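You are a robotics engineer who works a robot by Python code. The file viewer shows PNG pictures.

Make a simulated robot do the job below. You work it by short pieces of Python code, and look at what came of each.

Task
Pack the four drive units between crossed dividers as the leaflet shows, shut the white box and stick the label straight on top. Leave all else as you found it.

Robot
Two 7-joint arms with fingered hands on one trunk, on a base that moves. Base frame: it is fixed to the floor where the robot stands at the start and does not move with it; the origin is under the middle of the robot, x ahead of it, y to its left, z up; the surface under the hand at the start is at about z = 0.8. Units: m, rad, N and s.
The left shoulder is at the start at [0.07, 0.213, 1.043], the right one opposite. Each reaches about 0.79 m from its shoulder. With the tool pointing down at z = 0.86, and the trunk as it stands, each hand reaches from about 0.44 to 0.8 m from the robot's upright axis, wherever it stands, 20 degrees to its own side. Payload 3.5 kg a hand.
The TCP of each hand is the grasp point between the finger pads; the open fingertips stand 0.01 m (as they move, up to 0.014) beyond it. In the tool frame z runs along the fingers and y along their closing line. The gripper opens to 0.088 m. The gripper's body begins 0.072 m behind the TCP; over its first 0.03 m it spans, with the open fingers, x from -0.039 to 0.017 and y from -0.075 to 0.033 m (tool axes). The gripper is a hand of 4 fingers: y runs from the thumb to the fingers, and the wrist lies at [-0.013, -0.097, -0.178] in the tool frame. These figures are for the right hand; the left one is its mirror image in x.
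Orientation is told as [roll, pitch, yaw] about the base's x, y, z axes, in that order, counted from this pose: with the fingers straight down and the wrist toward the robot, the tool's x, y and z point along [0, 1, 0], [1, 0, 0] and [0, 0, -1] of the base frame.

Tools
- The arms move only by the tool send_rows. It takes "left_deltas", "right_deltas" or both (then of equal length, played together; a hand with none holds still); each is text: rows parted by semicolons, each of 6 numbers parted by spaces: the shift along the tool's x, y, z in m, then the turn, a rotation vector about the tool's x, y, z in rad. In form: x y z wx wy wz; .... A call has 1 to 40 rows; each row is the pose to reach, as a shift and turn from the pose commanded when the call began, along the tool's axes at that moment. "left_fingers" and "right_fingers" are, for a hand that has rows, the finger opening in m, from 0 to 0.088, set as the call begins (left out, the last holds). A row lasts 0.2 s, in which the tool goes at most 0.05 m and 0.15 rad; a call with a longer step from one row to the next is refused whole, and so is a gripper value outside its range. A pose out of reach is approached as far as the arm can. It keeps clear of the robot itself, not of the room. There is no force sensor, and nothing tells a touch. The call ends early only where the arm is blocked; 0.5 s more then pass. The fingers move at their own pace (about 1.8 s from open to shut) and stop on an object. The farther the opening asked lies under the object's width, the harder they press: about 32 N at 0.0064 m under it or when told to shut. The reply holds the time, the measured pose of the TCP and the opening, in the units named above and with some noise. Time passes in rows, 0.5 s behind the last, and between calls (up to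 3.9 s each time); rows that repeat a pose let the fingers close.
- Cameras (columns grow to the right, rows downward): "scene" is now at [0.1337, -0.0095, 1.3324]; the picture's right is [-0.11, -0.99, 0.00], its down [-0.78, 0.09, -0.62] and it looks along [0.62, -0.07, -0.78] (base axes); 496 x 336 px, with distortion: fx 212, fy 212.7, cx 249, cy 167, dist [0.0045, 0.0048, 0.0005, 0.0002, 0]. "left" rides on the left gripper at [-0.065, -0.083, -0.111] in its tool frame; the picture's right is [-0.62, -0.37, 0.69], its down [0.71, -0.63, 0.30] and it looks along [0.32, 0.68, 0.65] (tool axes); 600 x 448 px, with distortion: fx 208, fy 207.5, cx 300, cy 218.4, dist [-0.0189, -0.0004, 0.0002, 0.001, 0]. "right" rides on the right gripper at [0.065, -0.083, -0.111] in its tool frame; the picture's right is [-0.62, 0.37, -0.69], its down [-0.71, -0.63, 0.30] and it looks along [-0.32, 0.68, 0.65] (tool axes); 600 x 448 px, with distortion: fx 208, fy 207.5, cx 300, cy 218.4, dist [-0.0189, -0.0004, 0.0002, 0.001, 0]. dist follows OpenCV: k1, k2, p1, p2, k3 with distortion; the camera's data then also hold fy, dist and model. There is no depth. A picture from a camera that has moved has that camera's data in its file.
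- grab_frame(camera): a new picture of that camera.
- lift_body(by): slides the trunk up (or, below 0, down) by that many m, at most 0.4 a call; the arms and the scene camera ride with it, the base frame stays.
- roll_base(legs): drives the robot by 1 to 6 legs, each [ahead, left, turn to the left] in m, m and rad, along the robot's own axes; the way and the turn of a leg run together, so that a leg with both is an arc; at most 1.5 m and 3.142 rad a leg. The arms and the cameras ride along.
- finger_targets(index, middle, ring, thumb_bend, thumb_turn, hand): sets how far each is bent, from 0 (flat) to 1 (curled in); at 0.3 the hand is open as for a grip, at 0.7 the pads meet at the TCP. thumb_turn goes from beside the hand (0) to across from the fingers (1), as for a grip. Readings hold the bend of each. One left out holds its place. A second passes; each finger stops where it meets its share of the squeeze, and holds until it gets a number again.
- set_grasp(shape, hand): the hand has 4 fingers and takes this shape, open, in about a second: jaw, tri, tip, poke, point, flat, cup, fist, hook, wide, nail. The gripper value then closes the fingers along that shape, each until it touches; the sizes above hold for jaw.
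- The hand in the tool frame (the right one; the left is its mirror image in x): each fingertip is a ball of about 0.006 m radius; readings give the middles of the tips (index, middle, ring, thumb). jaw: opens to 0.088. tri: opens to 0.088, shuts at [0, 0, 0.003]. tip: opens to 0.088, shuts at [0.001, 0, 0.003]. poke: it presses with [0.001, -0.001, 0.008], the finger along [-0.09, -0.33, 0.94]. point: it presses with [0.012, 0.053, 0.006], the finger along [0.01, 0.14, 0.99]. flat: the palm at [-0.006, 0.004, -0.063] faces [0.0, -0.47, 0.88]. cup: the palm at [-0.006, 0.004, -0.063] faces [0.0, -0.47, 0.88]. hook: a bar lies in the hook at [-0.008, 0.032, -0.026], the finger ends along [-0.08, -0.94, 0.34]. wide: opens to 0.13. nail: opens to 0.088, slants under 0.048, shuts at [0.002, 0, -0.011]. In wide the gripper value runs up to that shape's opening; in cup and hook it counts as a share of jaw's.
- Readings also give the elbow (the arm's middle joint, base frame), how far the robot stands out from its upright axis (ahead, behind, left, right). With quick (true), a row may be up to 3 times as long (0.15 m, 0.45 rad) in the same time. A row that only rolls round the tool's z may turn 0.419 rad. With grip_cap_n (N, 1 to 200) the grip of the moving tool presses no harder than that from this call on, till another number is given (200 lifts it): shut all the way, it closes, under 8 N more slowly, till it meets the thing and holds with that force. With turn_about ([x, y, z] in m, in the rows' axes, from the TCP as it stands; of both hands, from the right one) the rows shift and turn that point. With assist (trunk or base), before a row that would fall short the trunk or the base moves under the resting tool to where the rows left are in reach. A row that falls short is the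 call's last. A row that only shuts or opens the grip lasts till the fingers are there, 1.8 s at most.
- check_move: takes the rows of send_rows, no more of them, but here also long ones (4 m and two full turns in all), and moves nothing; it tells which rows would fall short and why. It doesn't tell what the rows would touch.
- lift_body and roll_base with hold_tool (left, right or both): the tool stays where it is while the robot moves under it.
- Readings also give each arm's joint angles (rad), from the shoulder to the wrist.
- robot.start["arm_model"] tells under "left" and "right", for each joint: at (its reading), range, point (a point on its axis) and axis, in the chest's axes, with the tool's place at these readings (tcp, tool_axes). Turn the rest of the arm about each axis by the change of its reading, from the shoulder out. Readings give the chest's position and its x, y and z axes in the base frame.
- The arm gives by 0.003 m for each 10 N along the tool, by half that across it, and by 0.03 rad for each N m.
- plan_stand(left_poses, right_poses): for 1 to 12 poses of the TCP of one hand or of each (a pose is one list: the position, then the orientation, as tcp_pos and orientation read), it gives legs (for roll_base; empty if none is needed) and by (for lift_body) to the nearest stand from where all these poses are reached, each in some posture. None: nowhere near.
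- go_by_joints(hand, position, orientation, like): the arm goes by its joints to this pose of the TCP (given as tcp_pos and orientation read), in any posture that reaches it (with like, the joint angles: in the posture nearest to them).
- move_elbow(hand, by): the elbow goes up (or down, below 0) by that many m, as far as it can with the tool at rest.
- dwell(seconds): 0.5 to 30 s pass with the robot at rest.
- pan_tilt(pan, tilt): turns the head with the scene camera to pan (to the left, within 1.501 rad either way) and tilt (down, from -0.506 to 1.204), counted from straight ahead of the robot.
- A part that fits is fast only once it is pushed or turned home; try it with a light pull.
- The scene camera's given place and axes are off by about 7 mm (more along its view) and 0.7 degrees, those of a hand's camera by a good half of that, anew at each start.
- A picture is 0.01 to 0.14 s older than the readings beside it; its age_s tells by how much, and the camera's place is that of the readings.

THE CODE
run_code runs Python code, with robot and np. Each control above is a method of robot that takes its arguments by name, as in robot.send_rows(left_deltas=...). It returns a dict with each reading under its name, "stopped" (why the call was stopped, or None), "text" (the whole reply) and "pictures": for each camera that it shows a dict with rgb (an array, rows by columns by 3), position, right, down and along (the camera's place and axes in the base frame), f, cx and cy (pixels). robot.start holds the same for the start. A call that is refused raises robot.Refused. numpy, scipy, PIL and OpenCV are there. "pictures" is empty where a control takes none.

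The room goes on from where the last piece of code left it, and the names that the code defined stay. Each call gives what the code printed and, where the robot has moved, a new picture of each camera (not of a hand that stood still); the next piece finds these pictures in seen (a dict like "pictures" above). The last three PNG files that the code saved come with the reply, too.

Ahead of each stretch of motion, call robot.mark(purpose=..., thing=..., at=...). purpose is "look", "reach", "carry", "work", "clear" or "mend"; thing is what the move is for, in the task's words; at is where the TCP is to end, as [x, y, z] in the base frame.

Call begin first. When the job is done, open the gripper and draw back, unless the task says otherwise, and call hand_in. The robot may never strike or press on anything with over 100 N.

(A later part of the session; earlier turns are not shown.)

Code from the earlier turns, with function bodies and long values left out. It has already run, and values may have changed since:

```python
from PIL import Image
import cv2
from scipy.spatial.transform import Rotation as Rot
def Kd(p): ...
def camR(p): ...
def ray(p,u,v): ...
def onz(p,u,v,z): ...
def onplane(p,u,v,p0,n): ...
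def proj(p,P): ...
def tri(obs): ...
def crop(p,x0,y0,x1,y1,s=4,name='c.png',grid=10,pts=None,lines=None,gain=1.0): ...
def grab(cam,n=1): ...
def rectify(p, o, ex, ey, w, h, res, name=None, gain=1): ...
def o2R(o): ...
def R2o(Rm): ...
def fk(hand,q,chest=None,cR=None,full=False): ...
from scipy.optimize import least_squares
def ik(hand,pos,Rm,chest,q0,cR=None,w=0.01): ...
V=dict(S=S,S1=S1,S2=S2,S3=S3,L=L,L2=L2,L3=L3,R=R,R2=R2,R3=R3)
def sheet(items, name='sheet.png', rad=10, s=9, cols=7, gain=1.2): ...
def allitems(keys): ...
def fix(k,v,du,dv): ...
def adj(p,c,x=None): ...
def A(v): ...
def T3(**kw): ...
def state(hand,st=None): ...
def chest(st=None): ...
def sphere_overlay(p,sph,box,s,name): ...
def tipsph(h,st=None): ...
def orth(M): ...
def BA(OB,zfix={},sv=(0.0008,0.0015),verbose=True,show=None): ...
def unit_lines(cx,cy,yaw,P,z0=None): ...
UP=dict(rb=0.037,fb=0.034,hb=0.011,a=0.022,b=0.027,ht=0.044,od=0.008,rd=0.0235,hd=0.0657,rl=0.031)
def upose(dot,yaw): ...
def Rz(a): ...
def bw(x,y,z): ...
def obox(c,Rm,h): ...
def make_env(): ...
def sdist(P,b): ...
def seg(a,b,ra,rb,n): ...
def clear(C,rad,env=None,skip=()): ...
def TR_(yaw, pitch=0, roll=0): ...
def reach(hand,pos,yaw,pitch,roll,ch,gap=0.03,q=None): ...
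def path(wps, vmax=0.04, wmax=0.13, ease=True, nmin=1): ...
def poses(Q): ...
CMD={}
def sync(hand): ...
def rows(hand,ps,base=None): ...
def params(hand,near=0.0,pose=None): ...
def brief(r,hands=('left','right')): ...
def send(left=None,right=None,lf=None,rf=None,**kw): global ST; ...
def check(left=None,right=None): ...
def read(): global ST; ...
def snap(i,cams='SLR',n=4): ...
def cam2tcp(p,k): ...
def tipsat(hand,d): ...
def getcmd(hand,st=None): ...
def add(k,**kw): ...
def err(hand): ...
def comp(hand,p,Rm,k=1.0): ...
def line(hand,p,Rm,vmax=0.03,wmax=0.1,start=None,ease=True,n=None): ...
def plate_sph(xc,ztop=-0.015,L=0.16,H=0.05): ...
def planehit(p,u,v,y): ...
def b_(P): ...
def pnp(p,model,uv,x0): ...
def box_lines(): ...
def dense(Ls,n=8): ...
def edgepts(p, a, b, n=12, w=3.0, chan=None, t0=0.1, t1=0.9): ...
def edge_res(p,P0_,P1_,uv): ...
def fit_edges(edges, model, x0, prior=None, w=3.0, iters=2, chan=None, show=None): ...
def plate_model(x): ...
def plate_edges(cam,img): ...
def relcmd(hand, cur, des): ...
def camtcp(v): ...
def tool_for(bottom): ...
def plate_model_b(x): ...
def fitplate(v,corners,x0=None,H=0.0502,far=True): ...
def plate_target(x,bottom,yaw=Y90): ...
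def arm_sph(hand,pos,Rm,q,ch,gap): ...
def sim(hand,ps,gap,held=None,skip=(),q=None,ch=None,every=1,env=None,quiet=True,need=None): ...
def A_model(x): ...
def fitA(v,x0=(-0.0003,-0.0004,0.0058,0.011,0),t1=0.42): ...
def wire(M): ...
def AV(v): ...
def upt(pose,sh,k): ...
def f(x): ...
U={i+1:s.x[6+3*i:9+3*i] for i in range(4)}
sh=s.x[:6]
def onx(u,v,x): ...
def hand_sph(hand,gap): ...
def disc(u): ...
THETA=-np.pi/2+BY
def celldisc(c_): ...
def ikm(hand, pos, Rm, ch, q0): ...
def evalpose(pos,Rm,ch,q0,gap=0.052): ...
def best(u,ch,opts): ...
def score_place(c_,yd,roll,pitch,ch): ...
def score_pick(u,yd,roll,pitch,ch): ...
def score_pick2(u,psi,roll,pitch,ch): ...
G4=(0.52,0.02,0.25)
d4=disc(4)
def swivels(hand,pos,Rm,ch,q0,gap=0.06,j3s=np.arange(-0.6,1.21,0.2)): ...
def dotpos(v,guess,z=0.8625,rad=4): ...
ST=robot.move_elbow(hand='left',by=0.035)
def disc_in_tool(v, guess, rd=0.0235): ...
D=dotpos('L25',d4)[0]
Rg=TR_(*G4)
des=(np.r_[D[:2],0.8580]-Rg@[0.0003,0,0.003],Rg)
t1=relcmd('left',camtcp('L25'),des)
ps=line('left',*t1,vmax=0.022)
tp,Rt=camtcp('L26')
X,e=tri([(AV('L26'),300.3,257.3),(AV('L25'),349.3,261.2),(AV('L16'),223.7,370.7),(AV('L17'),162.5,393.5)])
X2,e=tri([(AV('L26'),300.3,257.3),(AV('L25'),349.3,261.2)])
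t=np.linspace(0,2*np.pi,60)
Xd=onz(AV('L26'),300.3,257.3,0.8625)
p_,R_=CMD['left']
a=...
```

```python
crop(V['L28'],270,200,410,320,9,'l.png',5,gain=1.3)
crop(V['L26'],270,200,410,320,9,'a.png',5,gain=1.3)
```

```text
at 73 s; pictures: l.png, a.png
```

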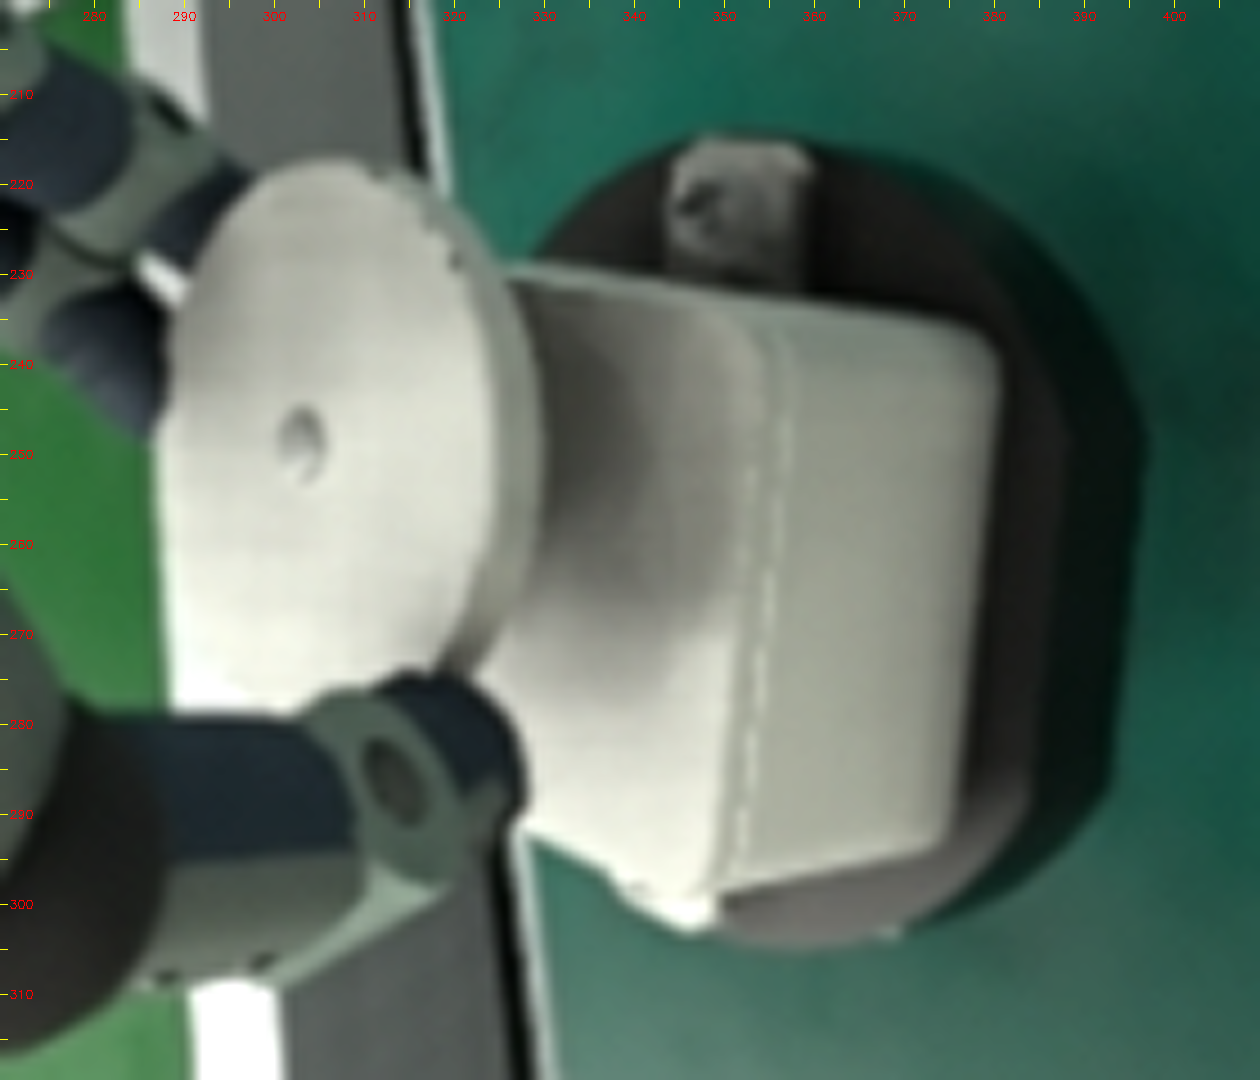

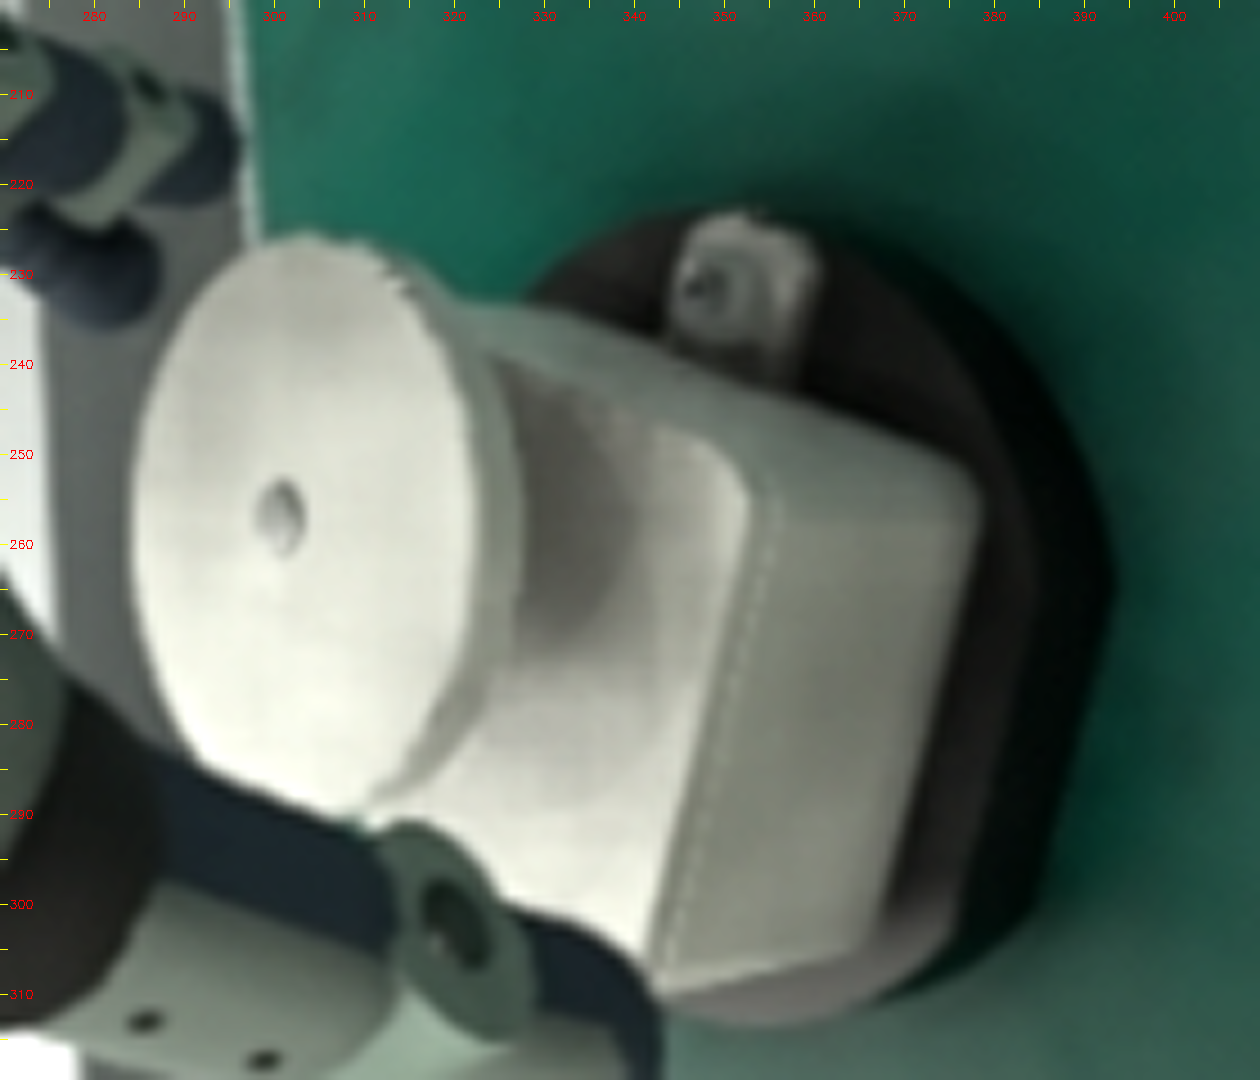

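```python
ZU=0.7995
p26=AV('L26')
F=dict(dot=onz(p26,300.5,257.2,0.862),scr=onz(p26,347.5,231.8,0.8195),Fpb=onz(p26,393.5,264,ZU),Fmb=onz(p26,384.3,299.8,ZU),Fmt=onz(p26,374.7,304,ZU+0.012),Fpt=onz(p26,385,262,ZU+0.012),Bmb=onz(p26,365.5,304.5,ZU+0.012),Bmt=onz(p26,342,310,0.842))
d=F['Fpb']-F['Fmb'];th=np.arctan2(d[1],d[0]);c0=F['dot']*[1,1,0]-Rz(th)@[0.0084,0,0]+[0,0,ZU]
UF={k:Rz(-th)@(v-c0) for k,v in F.items()};print(th,c0);print({k:v.round(4).tolist() for k,v in UF.items()})
def unit_pnp(v,obs,x0,sd=None):
    names=list(obs);cam=AV(v)
    def f(x):
        Rm=Rot.from_rotvec([x[3],x[4],0]).as_matrix()@Rz(x[5])
        return np.r_[(proj(cam,np.array([UF[k] for k in names])@Rm.T+x[:3])-np.array([obs[k] for k in names])).ravel()/0.6,x[3:5]/0.1]
    s=least_squares(f,x0);x=s.x;Rm=Rot.from_rotvec([x[3],x[4],0]).as_matrix()@Rz(x[5])
    print('unit',x,'res',(s.fun[:-2]*0.6).round(1),'sd',np.sqrt(np.diag(np.linalg.inv(s.jac.T@s.jac))))
    tp,Rt=camtcp(v);return Rt.T@(x[:3]-tp),Rt.T@Rm
HU=unit_pnp('L28',dict(dot=(303,249),scr=(347,222),Fpb=(397,248),Fmb=(393,286.5),Fmt=(383.7,288),Fpt=(388.5,247.5),Bmb=(374.5,293.3),Bmt=(348,299.3)),np.r_[c0+[0,0,0.035],0,0,th]);print(HU)
```

```text
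-0.551448451228854 [0.7771 0.4803 0.7995]
{'dot': [0.0084, 0.0, 0.0625], 'scr': [0.0305, 0.0001, 0.02], 'Fpb': [0.0152, -0.0335, 0.0], 'Fmb': [-0.0138, -0.0335, 0.0], 'Fmt': [-0.0155, -0.0338, 0.012], 'Fpt': [0.0169, -0.0335, 0.012], 'Bmb': [-0.0199, -0.0266, 0.012], 'Bmt': [-0.0177, -0.0303, 0.0425]}
unit [ 0.7848  0.4713  0.8368 -0.0677 -0.039  -0.4594] res [-0.7  0.9  0.9 -0.1  0.5  0.2 -0.1 -0.5 -0.7  2.6 -0.5 -1.2 -0.4 -0.7  1.  -1.2] sd [0.0004 0.0006 0.0009 0.0165 0.0094 0.0123]
(array([-0.0193,  0.0001,  0.0596]), array([[-0.7827,  0.5332,  0.3212],
       [ 0.5565,  0.8305, -0.0225],
       [-0.2787,  0.1611, -0.9468]]))
at 73 s; pictures: none, as the robot has not moved
```

```python
def unit_sph(H):
    t=np.linspace(0,2*np.pi,16,endpoint=False)
    P=np.vstack([np.c_[0.032*np.cos(t),np.clip(0.032*np.sin(t),-0.029,0.029),0*t+z] for z in(0.004,0.008)]+[np.array([[sx*0.018,sy*0.024,z] for sx in(1,-1) for sy in(1,-1) for z in(0.02,0.038)])])
    return P@H[1].T+H[0],np.full(len(P),0.004)
def unit_target(H,cx,cy,dz,yaw):
    Rd=Rz(yaw)@H[1].T;return bw(cx,cy,0.0053+dz)-Rd@H[0],Rd
def report(pose,q0,gap=0.052,ch=None):
    q,e,cl=evalpose(*pose,chest()[0] if ch is None else ch,q0,gap)
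    print(params('left',-0.7,pose).round(3),q.round(2),'%.4f'%e,{k:round(v,3) for k,v in sorted(cl.items(),key=lambda kv:kv[1])[:6] if k!='wings'})
for dy in(0,-0.1,-0.2): report(unit_target(HU,0.040,0.042,0,THETA+dy),[1.8,-0.25,0.4,2.0,0.1,0.5,-0.5])
```

```text
[ 0.615 -0.002  0.865 -0.648  0.022  0.327] [ 1.75 -0.4   0.68  1.97  0.97  0.78  0.05] 0.0000 {'lid': 0.001, 'bback': 0.003, 'divB': 0.011, 'divA': 0.013, 'bleft': 0.024}
[ 0.615 -0.002  0.865 -0.748  0.022  0.327] [ 1.79 -0.4   0.63  2.    0.81  0.82 -0.09] 0.0000 {'lid': 0.004, 'bback': 0.005, 'divA': 0.011, 'divB': 0.012, 'bleft': 0.021}
[ 0.615 -0.002  0.865 -0.848  0.022  0.327] [ 1.83 -0.4   0.56  2.03  0.63  0.85 -0.25] 0.0000 {'lid': 0.007, 'bback': 0.007, 'divA': 0.009, 'divB': 0.014, 'bleft': 0.019}
at 73 s; pictures: none, as the robot has not moved
```

```python
def run_checked(ps,gap,held=None,need=None,extra=[],skip=('table',),**kw):
    sim('left',ps+extra,gap,held,skip=skip,need=need)
    t=robot.check_move(left_deltas=rows('left',ps+extra))['text'];print(t.split('\n')[0])
    if not t.startswith('every'): raise RuntimeError('short')
    return send(left=ps,**kw)
YP=THETA-0.07
hv=params('left',-0.7,unit_target(HU,0.036,0.042,0.085,YP))
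s0=params('left',G4)
Q=path([s0,[0.79,0.47,1.0,0.48,0.02,0.25],[0.775,0.41,1.125,0.3,0.06,0.25],[0.70,0.25,1.17,-0.15,0.12,0.2],[0.61,0.09,1.155,-0.62,0.12,0.15],[0.588,0.005,1.05,-0.72,0.05,0.25],hv],vmax=0.042,wmax=0.12);ps=poses(Q);print(len(ps))
run_checked(ps,0.045,unit_sph(HU),need={'leaflet':0.025,'*':0.006});print(ST['left_fingertips'])
snap(29,'SL');crop(AV('L29'),230,110,560,420,4,'l.png',10,gain=1.3,lines=dense(box_lines()))
```

```text
23
worst {'lid': (0.007, 10, 22), 'wings': (0.007, 10, 22), 'bleft': (0.021, 77, 22), 'bback': (0.024, 74, 22), 'leaflet': (0.032, 77, 14), 'divA': (0.036, 69, 22)} ikerr 0.0000 q [ 2.13 -0.4   0.8   2.21  0.86  0.64  0.09]
every row is in reach
t 78.6 stopped None chest [0.252, 0.0104, 1.2677]
left [0.6108, 0.0004, 0.954] [0.326, 0.023, -0.72] gap 0.0002 q [1.99, -0.26, 0.904, 2.222, 1.063, 0.698, 0.038] elbow [0.583, 0.125, 1.3636]
 err left [0.0001 0.0019 0.0041] [-0.     0.001 -0.002]
[[-0.0077, 0.0046, 0.0028], [0.0086, 0.0005, 0.0018], [0.0208, -0.0045, -0.0542], [-0.0014, 0.0029, 0.0011]]
at 79 s; pictures: scene, left, l.png
```

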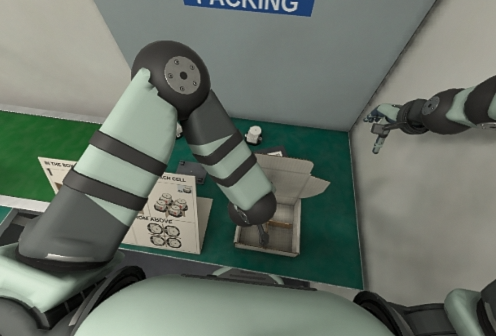

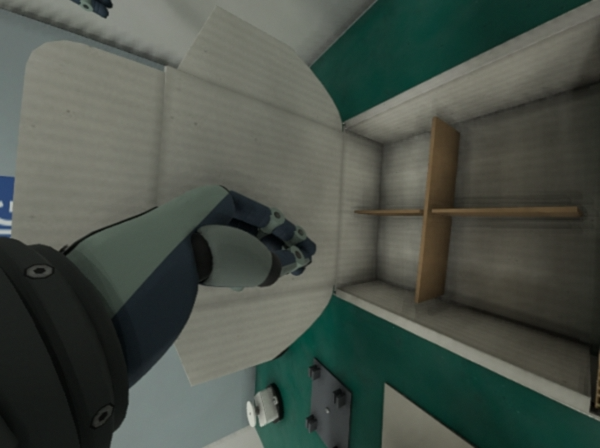

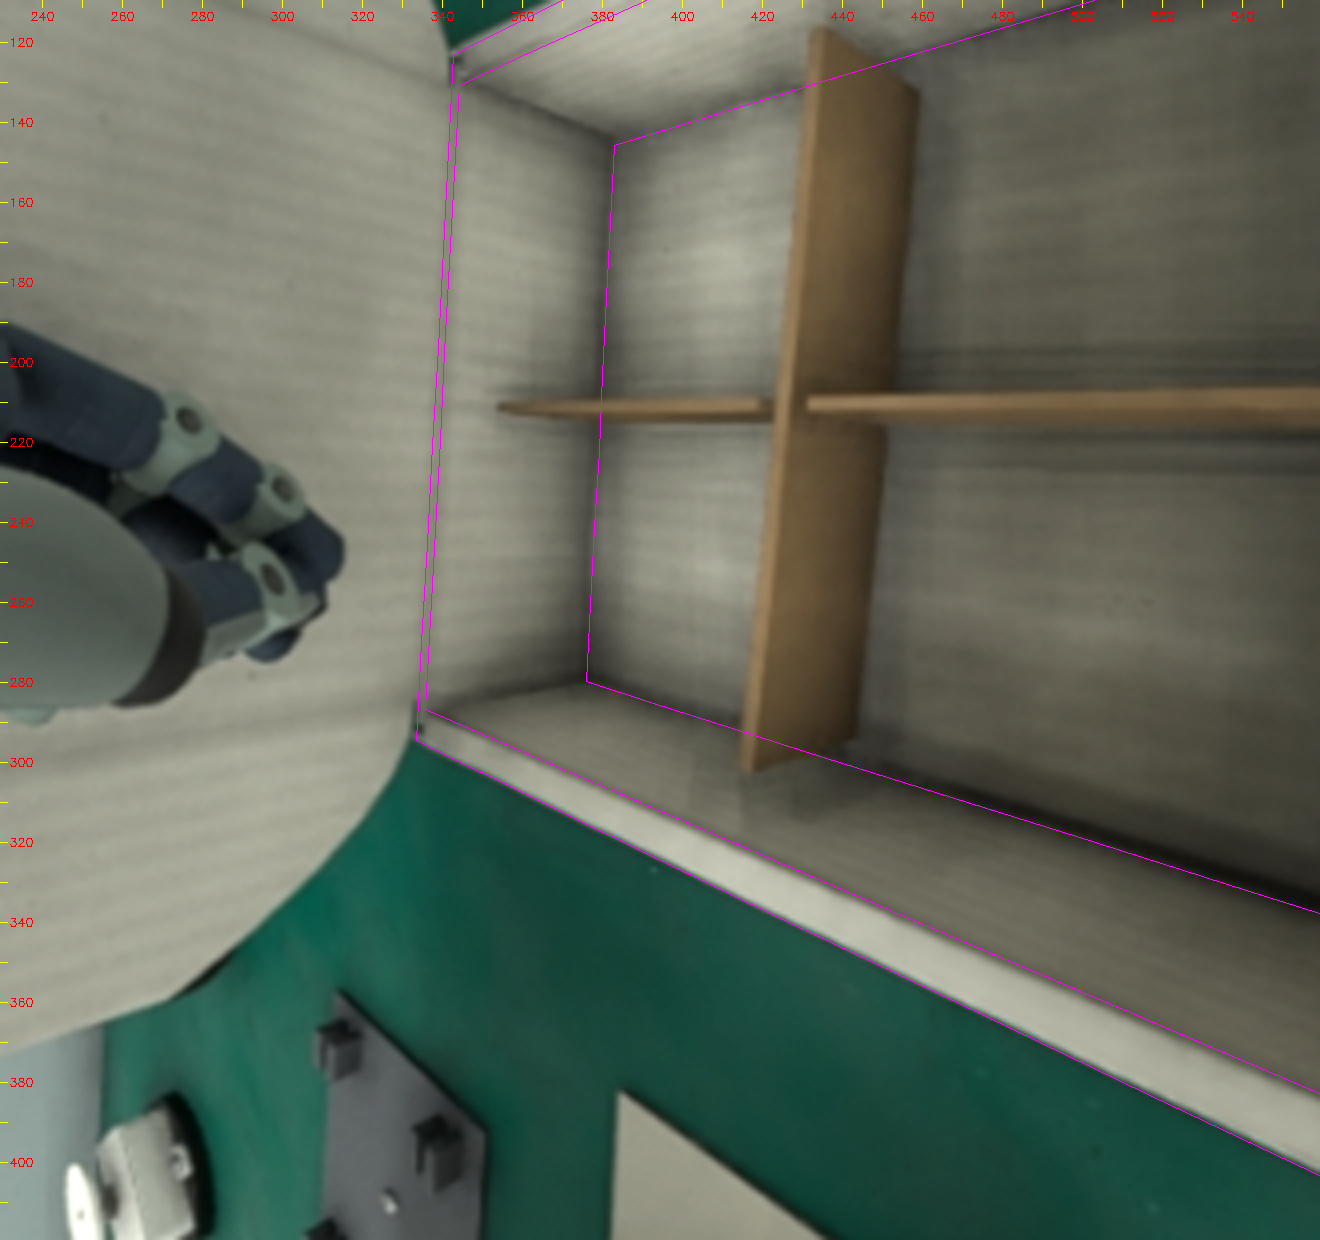

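```python
snap(29,'R')
crop(AV('S29'),0,0,496,336,3,'s.png',20,gain=1.2)
crop(AV('L29'),200,330,600,448,3,'l.png',20,gain=1.3)
crop(AV('R29'),0,0,600,448,2,'r.png',20,gain=1.2)
```

```text
at 79 s; pictures: s.png, l.png, r.png
```

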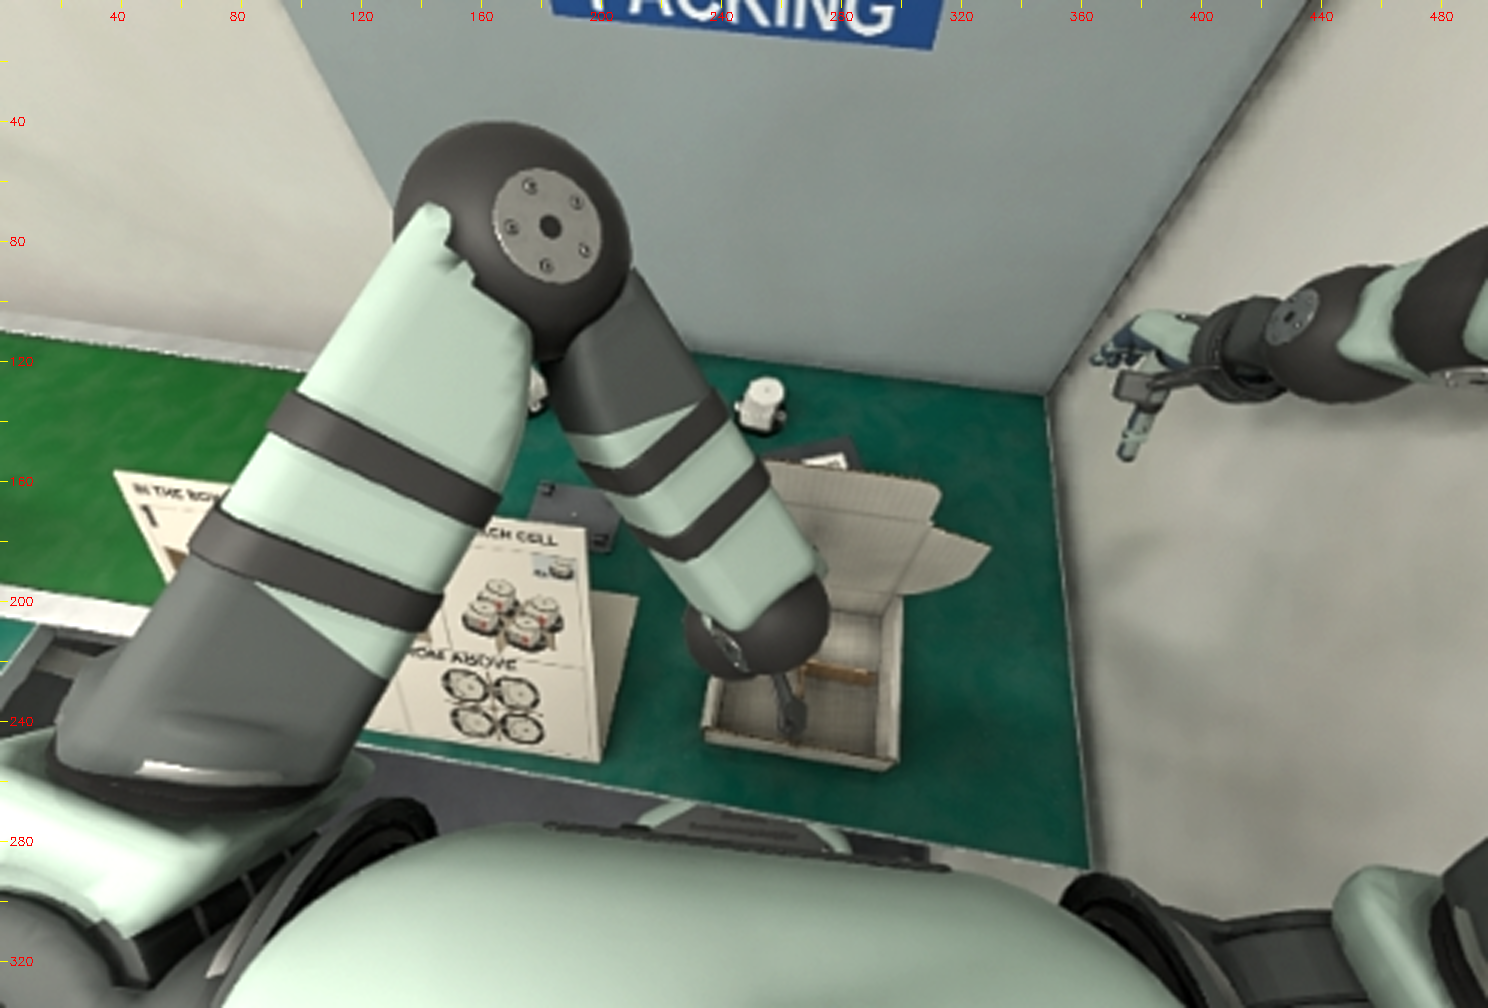

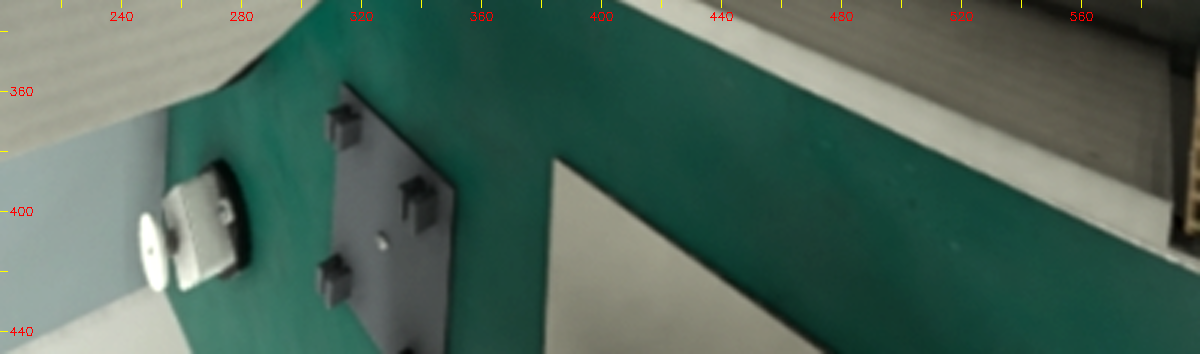

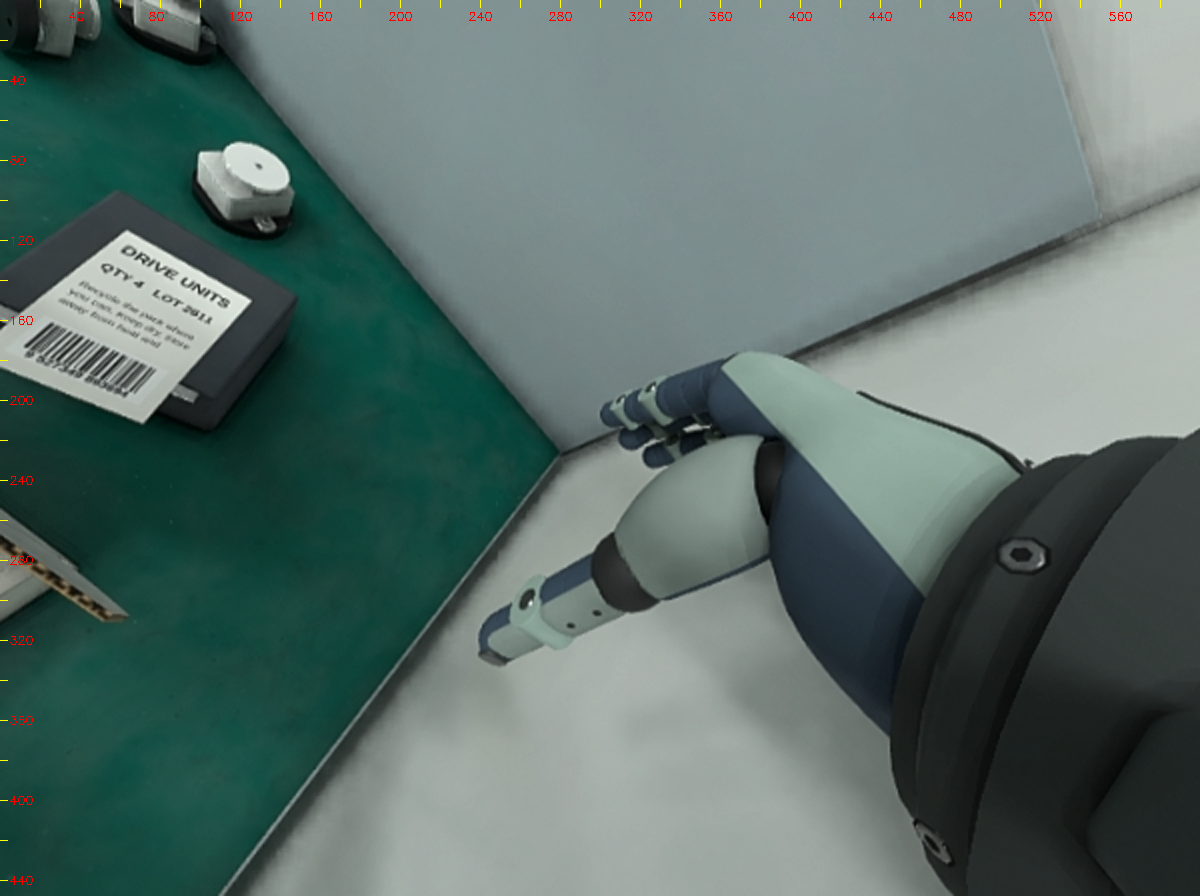

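```python
crop(AV('R29'),0,0,120,60,10,'r.png',5,gain=1.6)
for nm,uv,z in(('base',(11,14),0.835),('body',(28,14),0.83),('disc',(45,10),0.83),('u2',(96,31),0.7995)): print(nm,onz(AV('R29'),*uv,z))
print(proj(AV('S29'),onz(AV('R29'),28,14,0.83)))
```

```text
base [0.883  0.1842 0.835 ]
body [0.9071 0.1889 0.83  ]
disc [0.9357 0.1959 0.83  ]
u2 [1.0107 0.1839 0.7995]
[[217.2903 137.2286]]
at 79 s; pictures: r.png
```

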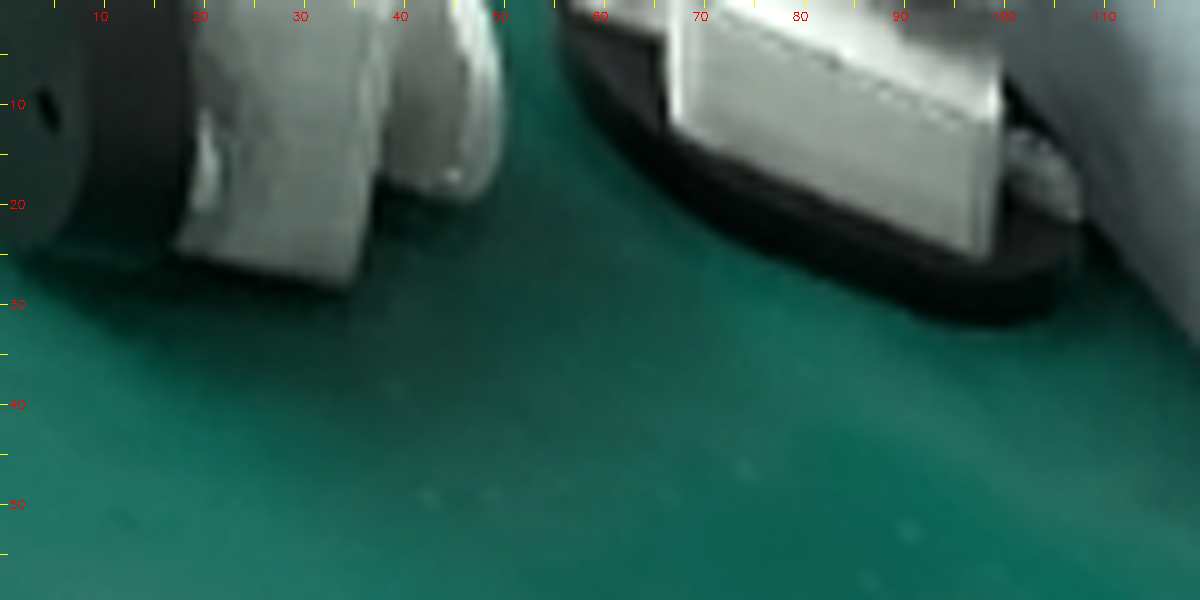

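```python
s0=params('left',[-0.72,0.02,0.33])
Q=path([s0,[0.59,0.01,1.04,-0.75,0.06,0.25],[0.62,0.10,1.125,-0.8,0.12,0.15],[0.74,0.17,1.11,-0.9,0.05,0.2],[0.865,0.19,1.0,-1.0,0.0,0.25]],vmax=0.048,wmax=0.14);ps=poses(Q);print(len(ps))
robot.mark(purpose="mend",thing="fallen drive unit",at=[0.865,0.19,0.945])
run_checked(ps,0.06,need={'leaflet':0.025,'*':0.0},lf=0.07)
C,rad=arm_sph('left',*state('left'),ST['left_joint angles'],chest()[0],0.07);print('after lowering',clear(C-[0,0,0.055],rad))
if min(v[0] for v in clear(C-[0,0,0.055],rad).values())>0.03:
    ST=robot.lift_body(by=-0.055);brief(ST);getcmd('left');getcmd('right')
snap(30);crop(AV('L30'),150,60,550,420,3,'l.png',10,gain=1.2)
```

```text
13
worst {'lid': (0.013, 10, 0), 'wings': (0.013, 10, 0), 'leaflet': (0.056, 21, 5), 'bback': (0.09, 0, 0), 'bleft': (0.093, 21, 0), 'divA': (0.105, 0, 0)} ikerr 0.0000 q [ 1.83  0.64  0.92  1.44  0.42 -0.14 -1.71]
every row is in reach
t 81.7 stopped None chest [0.2532, 0.0118, 1.2694]
left [0.8661, 0.1898, 1.0019] [0.247, 0.003, -0.997] gap 0.0701 q [1.841, 0.646, 0.935, 1.459, 0.44, -0.127, -1.71] elbow [0.5652, 0.3842, 1.3209]
 err left [ 0.0011 -0.0002  0.0019] [0.001 0.004 0.003]
after lowering {'leaflet': (0.098, 52), 'wings': (0.115, 45), 'table': (0.14, 0)}
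t 82.9 stopped None chest [0.2519, 0.0103, 1.2121]
left [0.865, 0.1902, 0.9484] [0.254, 0.004, -0.996] gap 0.0701 q [1.84, 0.654, 0.951, 1.466, 0.452, -0.12, -1.719] elbow [0.561, 0.384, 1.2626]
right [0.7381, -0.2703, 1.0642] [-0.001, 0.002, 0.0] gap 0.0876 q [2.751, 0.12, -0.255, 2.145, -0.159, 0.038, -0.239] elbow [0.4571, -0.2459, 1.4718]
left cmd [0.8648 0.1886 0.9476] [ 0.2503 -0.0005 -1.0009]
right cmd [ 0.7398 -0.2699  1.065 ] [0.     0.002  0.0005]
at 83 s; pictures: scene, right, left, l.png
```

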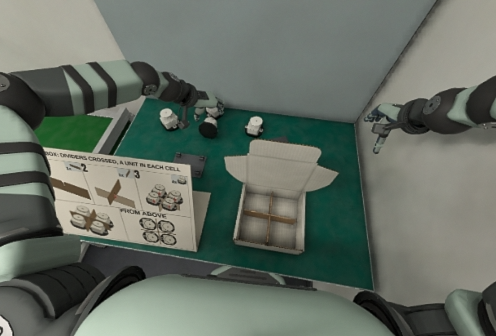

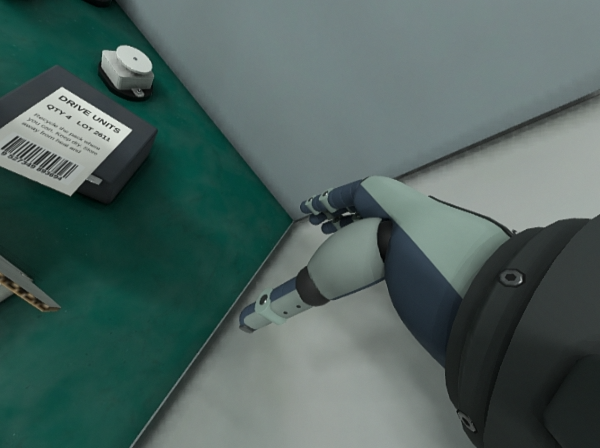

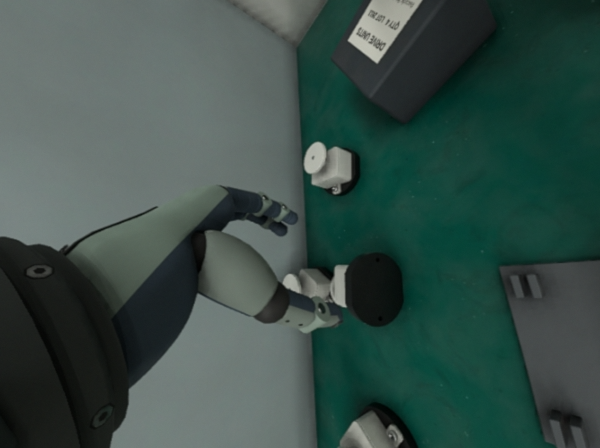

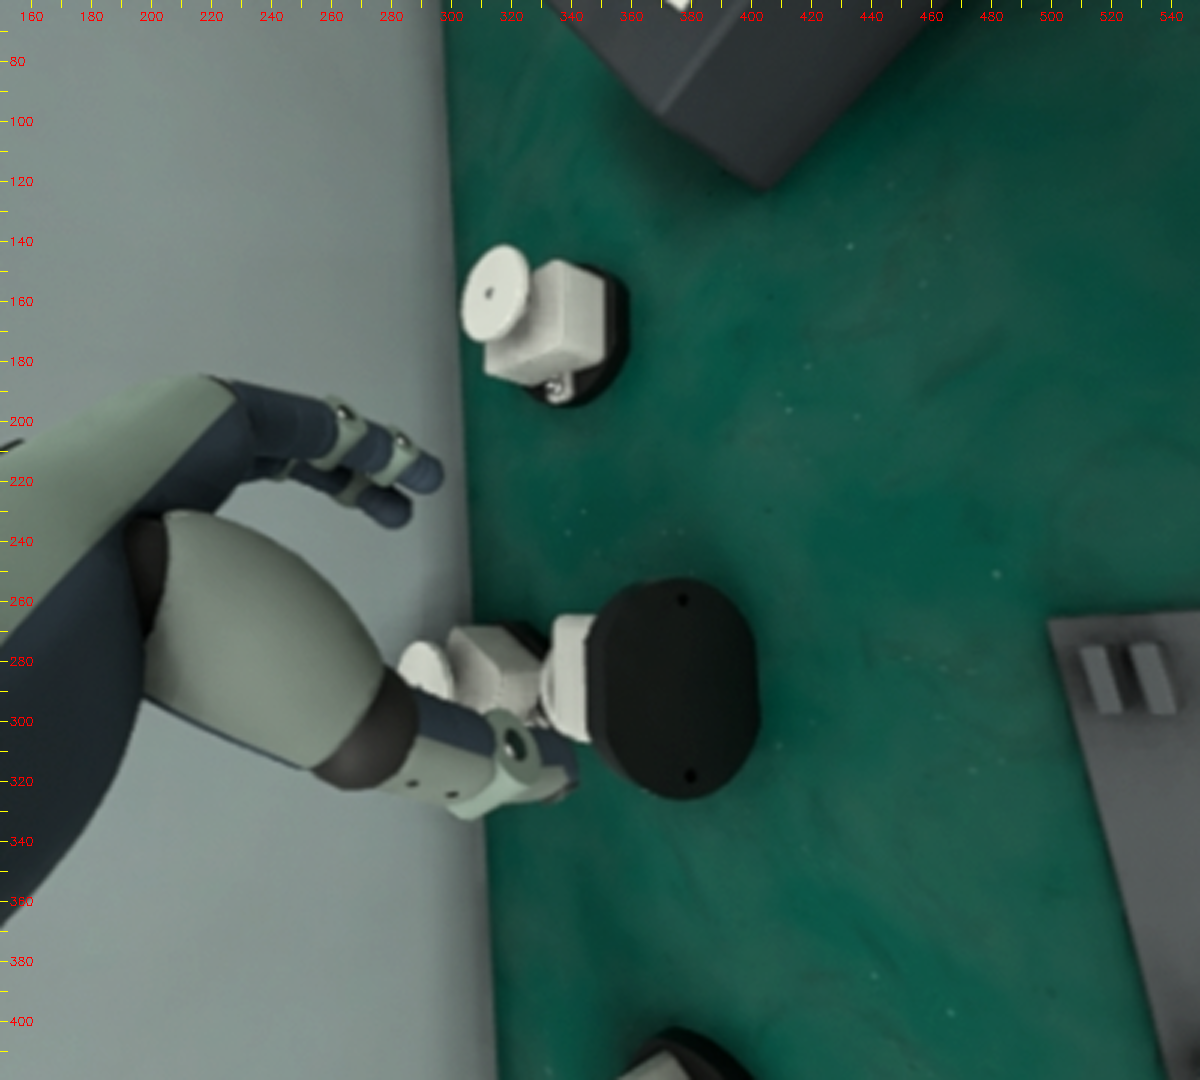

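```python
crop(AV('L30'),275,240,415,335,9,'l.png',5,gain=2.0)
crop(AV('S30'),150,90,275,160,10,'s.png',5,gain=1.2)
```

```text
at 83 s; pictures: l.png, s.png
```

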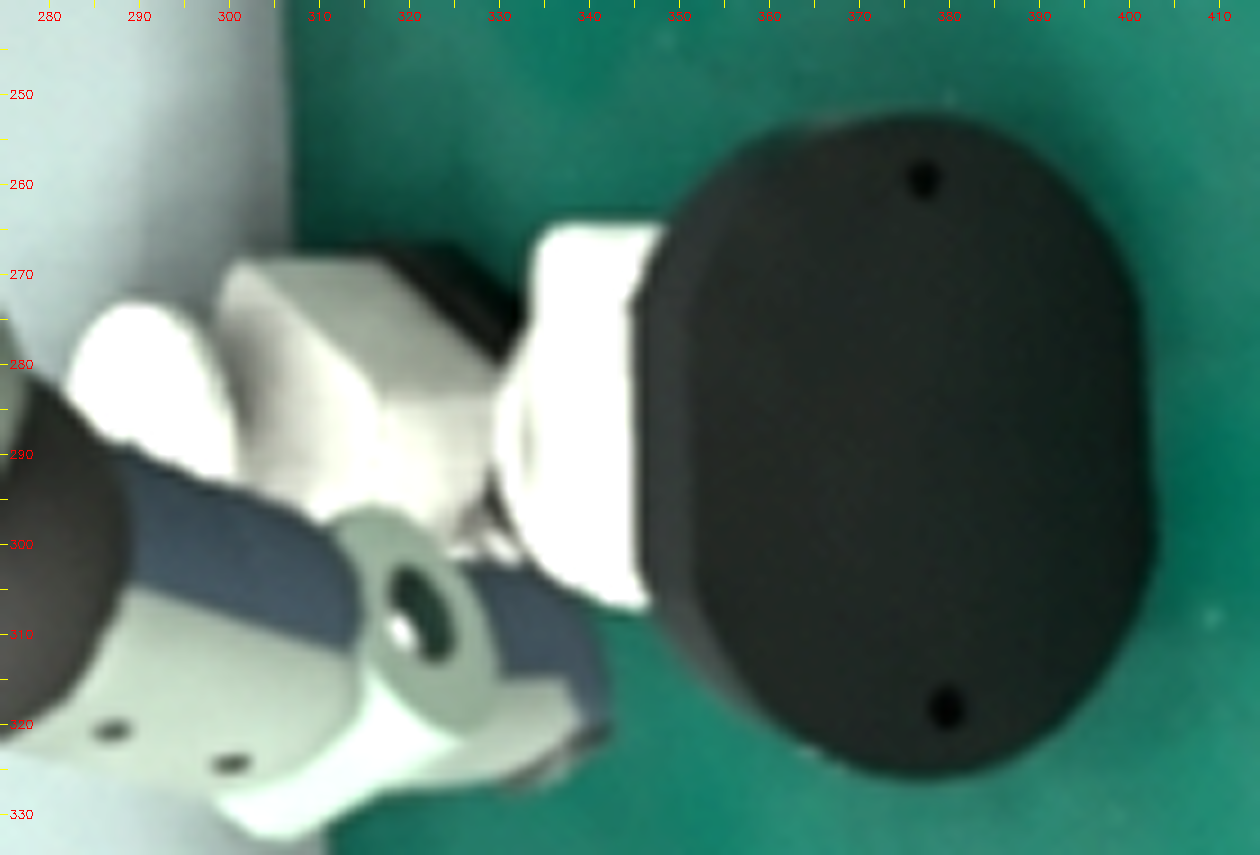

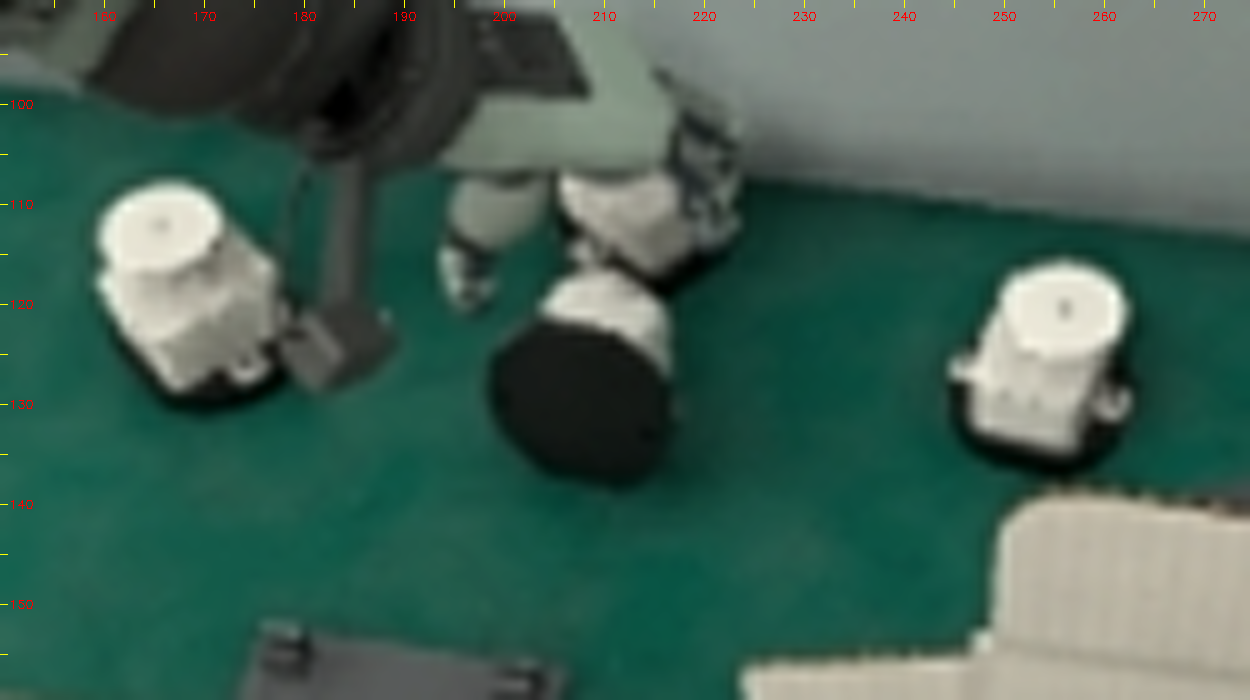

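```python
obs=[('L30',(-.0305,0,0),(377.2,259.4),.4),('L30',(.0305,0,0),(379.7,318),.4),('L30',(-.015,-.033,0),(401.5,273.5),1.2),('L30',(.015,-.033,0),(403.3,300.5),1.2),('L30',(-.015,.033,0),(351.7,275.5),1.2),('L30',(.015,.033,0),(351.7,304),1.2),
 ('L30',(-.015,.033,.012),(344.7,273.5),1.2),('L30',(-.021,.027,.0425),(334,265),1.2),('S30',(0,0,0),(207.7,130),.7),('R29',(-.0305,0,0),(4.5,10.5),1.0)]
R0=np.array([[0,0,1],[1,0,0],[0,1,0.]])
def f(x):
    Rm=Rot.from_rotvec(x[3:]).as_matrix()@R0
    r_=[(proj(AV(v),Rm@np.array(P_)+x[:3])[0]-uv)/s_ for v,P_,uv,s_ in obs]
    return np.r_[np.concatenate(r_),((Rm@[.015,-.033,0.012]+x[:3])[2]-ZU)/0.0007,((Rm@[-.015,-.033,0.012]+x[:3])[2]-ZU)/0.0007]
s=least_squares(f,[0.88,0.2,0.835,0,0.1,0],loss='soft_l1');xl=s.x;RL_=Rot.from_rotvec(xl[3:]).as_matrix()@R0;print(xl,s.fun.round(1));print(RL_)
for nm,P_ in dict(bodymid=(0,0,0.028),disc=(0.0084,0,0.063),bodylow=(0,-0.028,0.0425),disclow=(0.0084,-0.023,0.063)).items(): print(nm,RL_@P_+xl[:3])
o2=[('L30','+-t',(301.5,268)),('L30','--t',(317.5,283.5)),('L30','+-b',(317.5,268.3)),('L30','--b',(331.5,280.5)),('S30','--b',(215,117.7)),('R29','--b',(68,12.5)),('R29','+-b',(98.5,25.7)),('R29','+-t',(99.5,11.5)),('R30','+-b',None)][:-1]
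s=least_squares(lambda x:np.concatenate([proj(AV(v),upt(x,sh,k))[0]-uv for v,k,uv in o2]),[0.99,0.22,-0.76],loss='soft_l1');print(s.x,s.fun.round(1));U[2]=s.x
# u1 from the close pictures taken at the first unit
crop(AV('L24'),355,10,495,135,7,'a.png',5,lines=unit_lines(*U[1],UP));crop(AV('L30'),290,130,375,205,10,'b.png',5,lines=unit_lines(*U[3],UP))
```

```text
[ 0.8851  0.219   0.8346 -0.0017  0.2707 -0.1971] [ 0.  -0.3 -0.5  0.3  0.1 -0.5 -0.2 -0.  -0.2 -0.6  0.4  1.1  0.4 -0.   1.7  0.5 -0.8  2.   0.4  0.3 -0.4  0.8]
[[ 0.1932  0.2659  0.9444]
 [ 0.9808 -0.0248 -0.1937]
 [-0.0281  0.9637 -0.2655]]
bodymid [0.9116 0.2136 0.8272]
disc [0.9462 0.215  0.8176]
bodylow [0.9178 0.2114 0.7963]
disclow [0.9401 0.2156 0.7955]
[ 1.0121  0.218  -0.6083] [-0.4  0.2 -0.4 -0.2 -1.5 -0.3  1.4  1.7 -0.1  0.1 -0.8  1.2  0.1  0.4  0.1  0. ]
at 83 s; pictures: a.png, b.png
```

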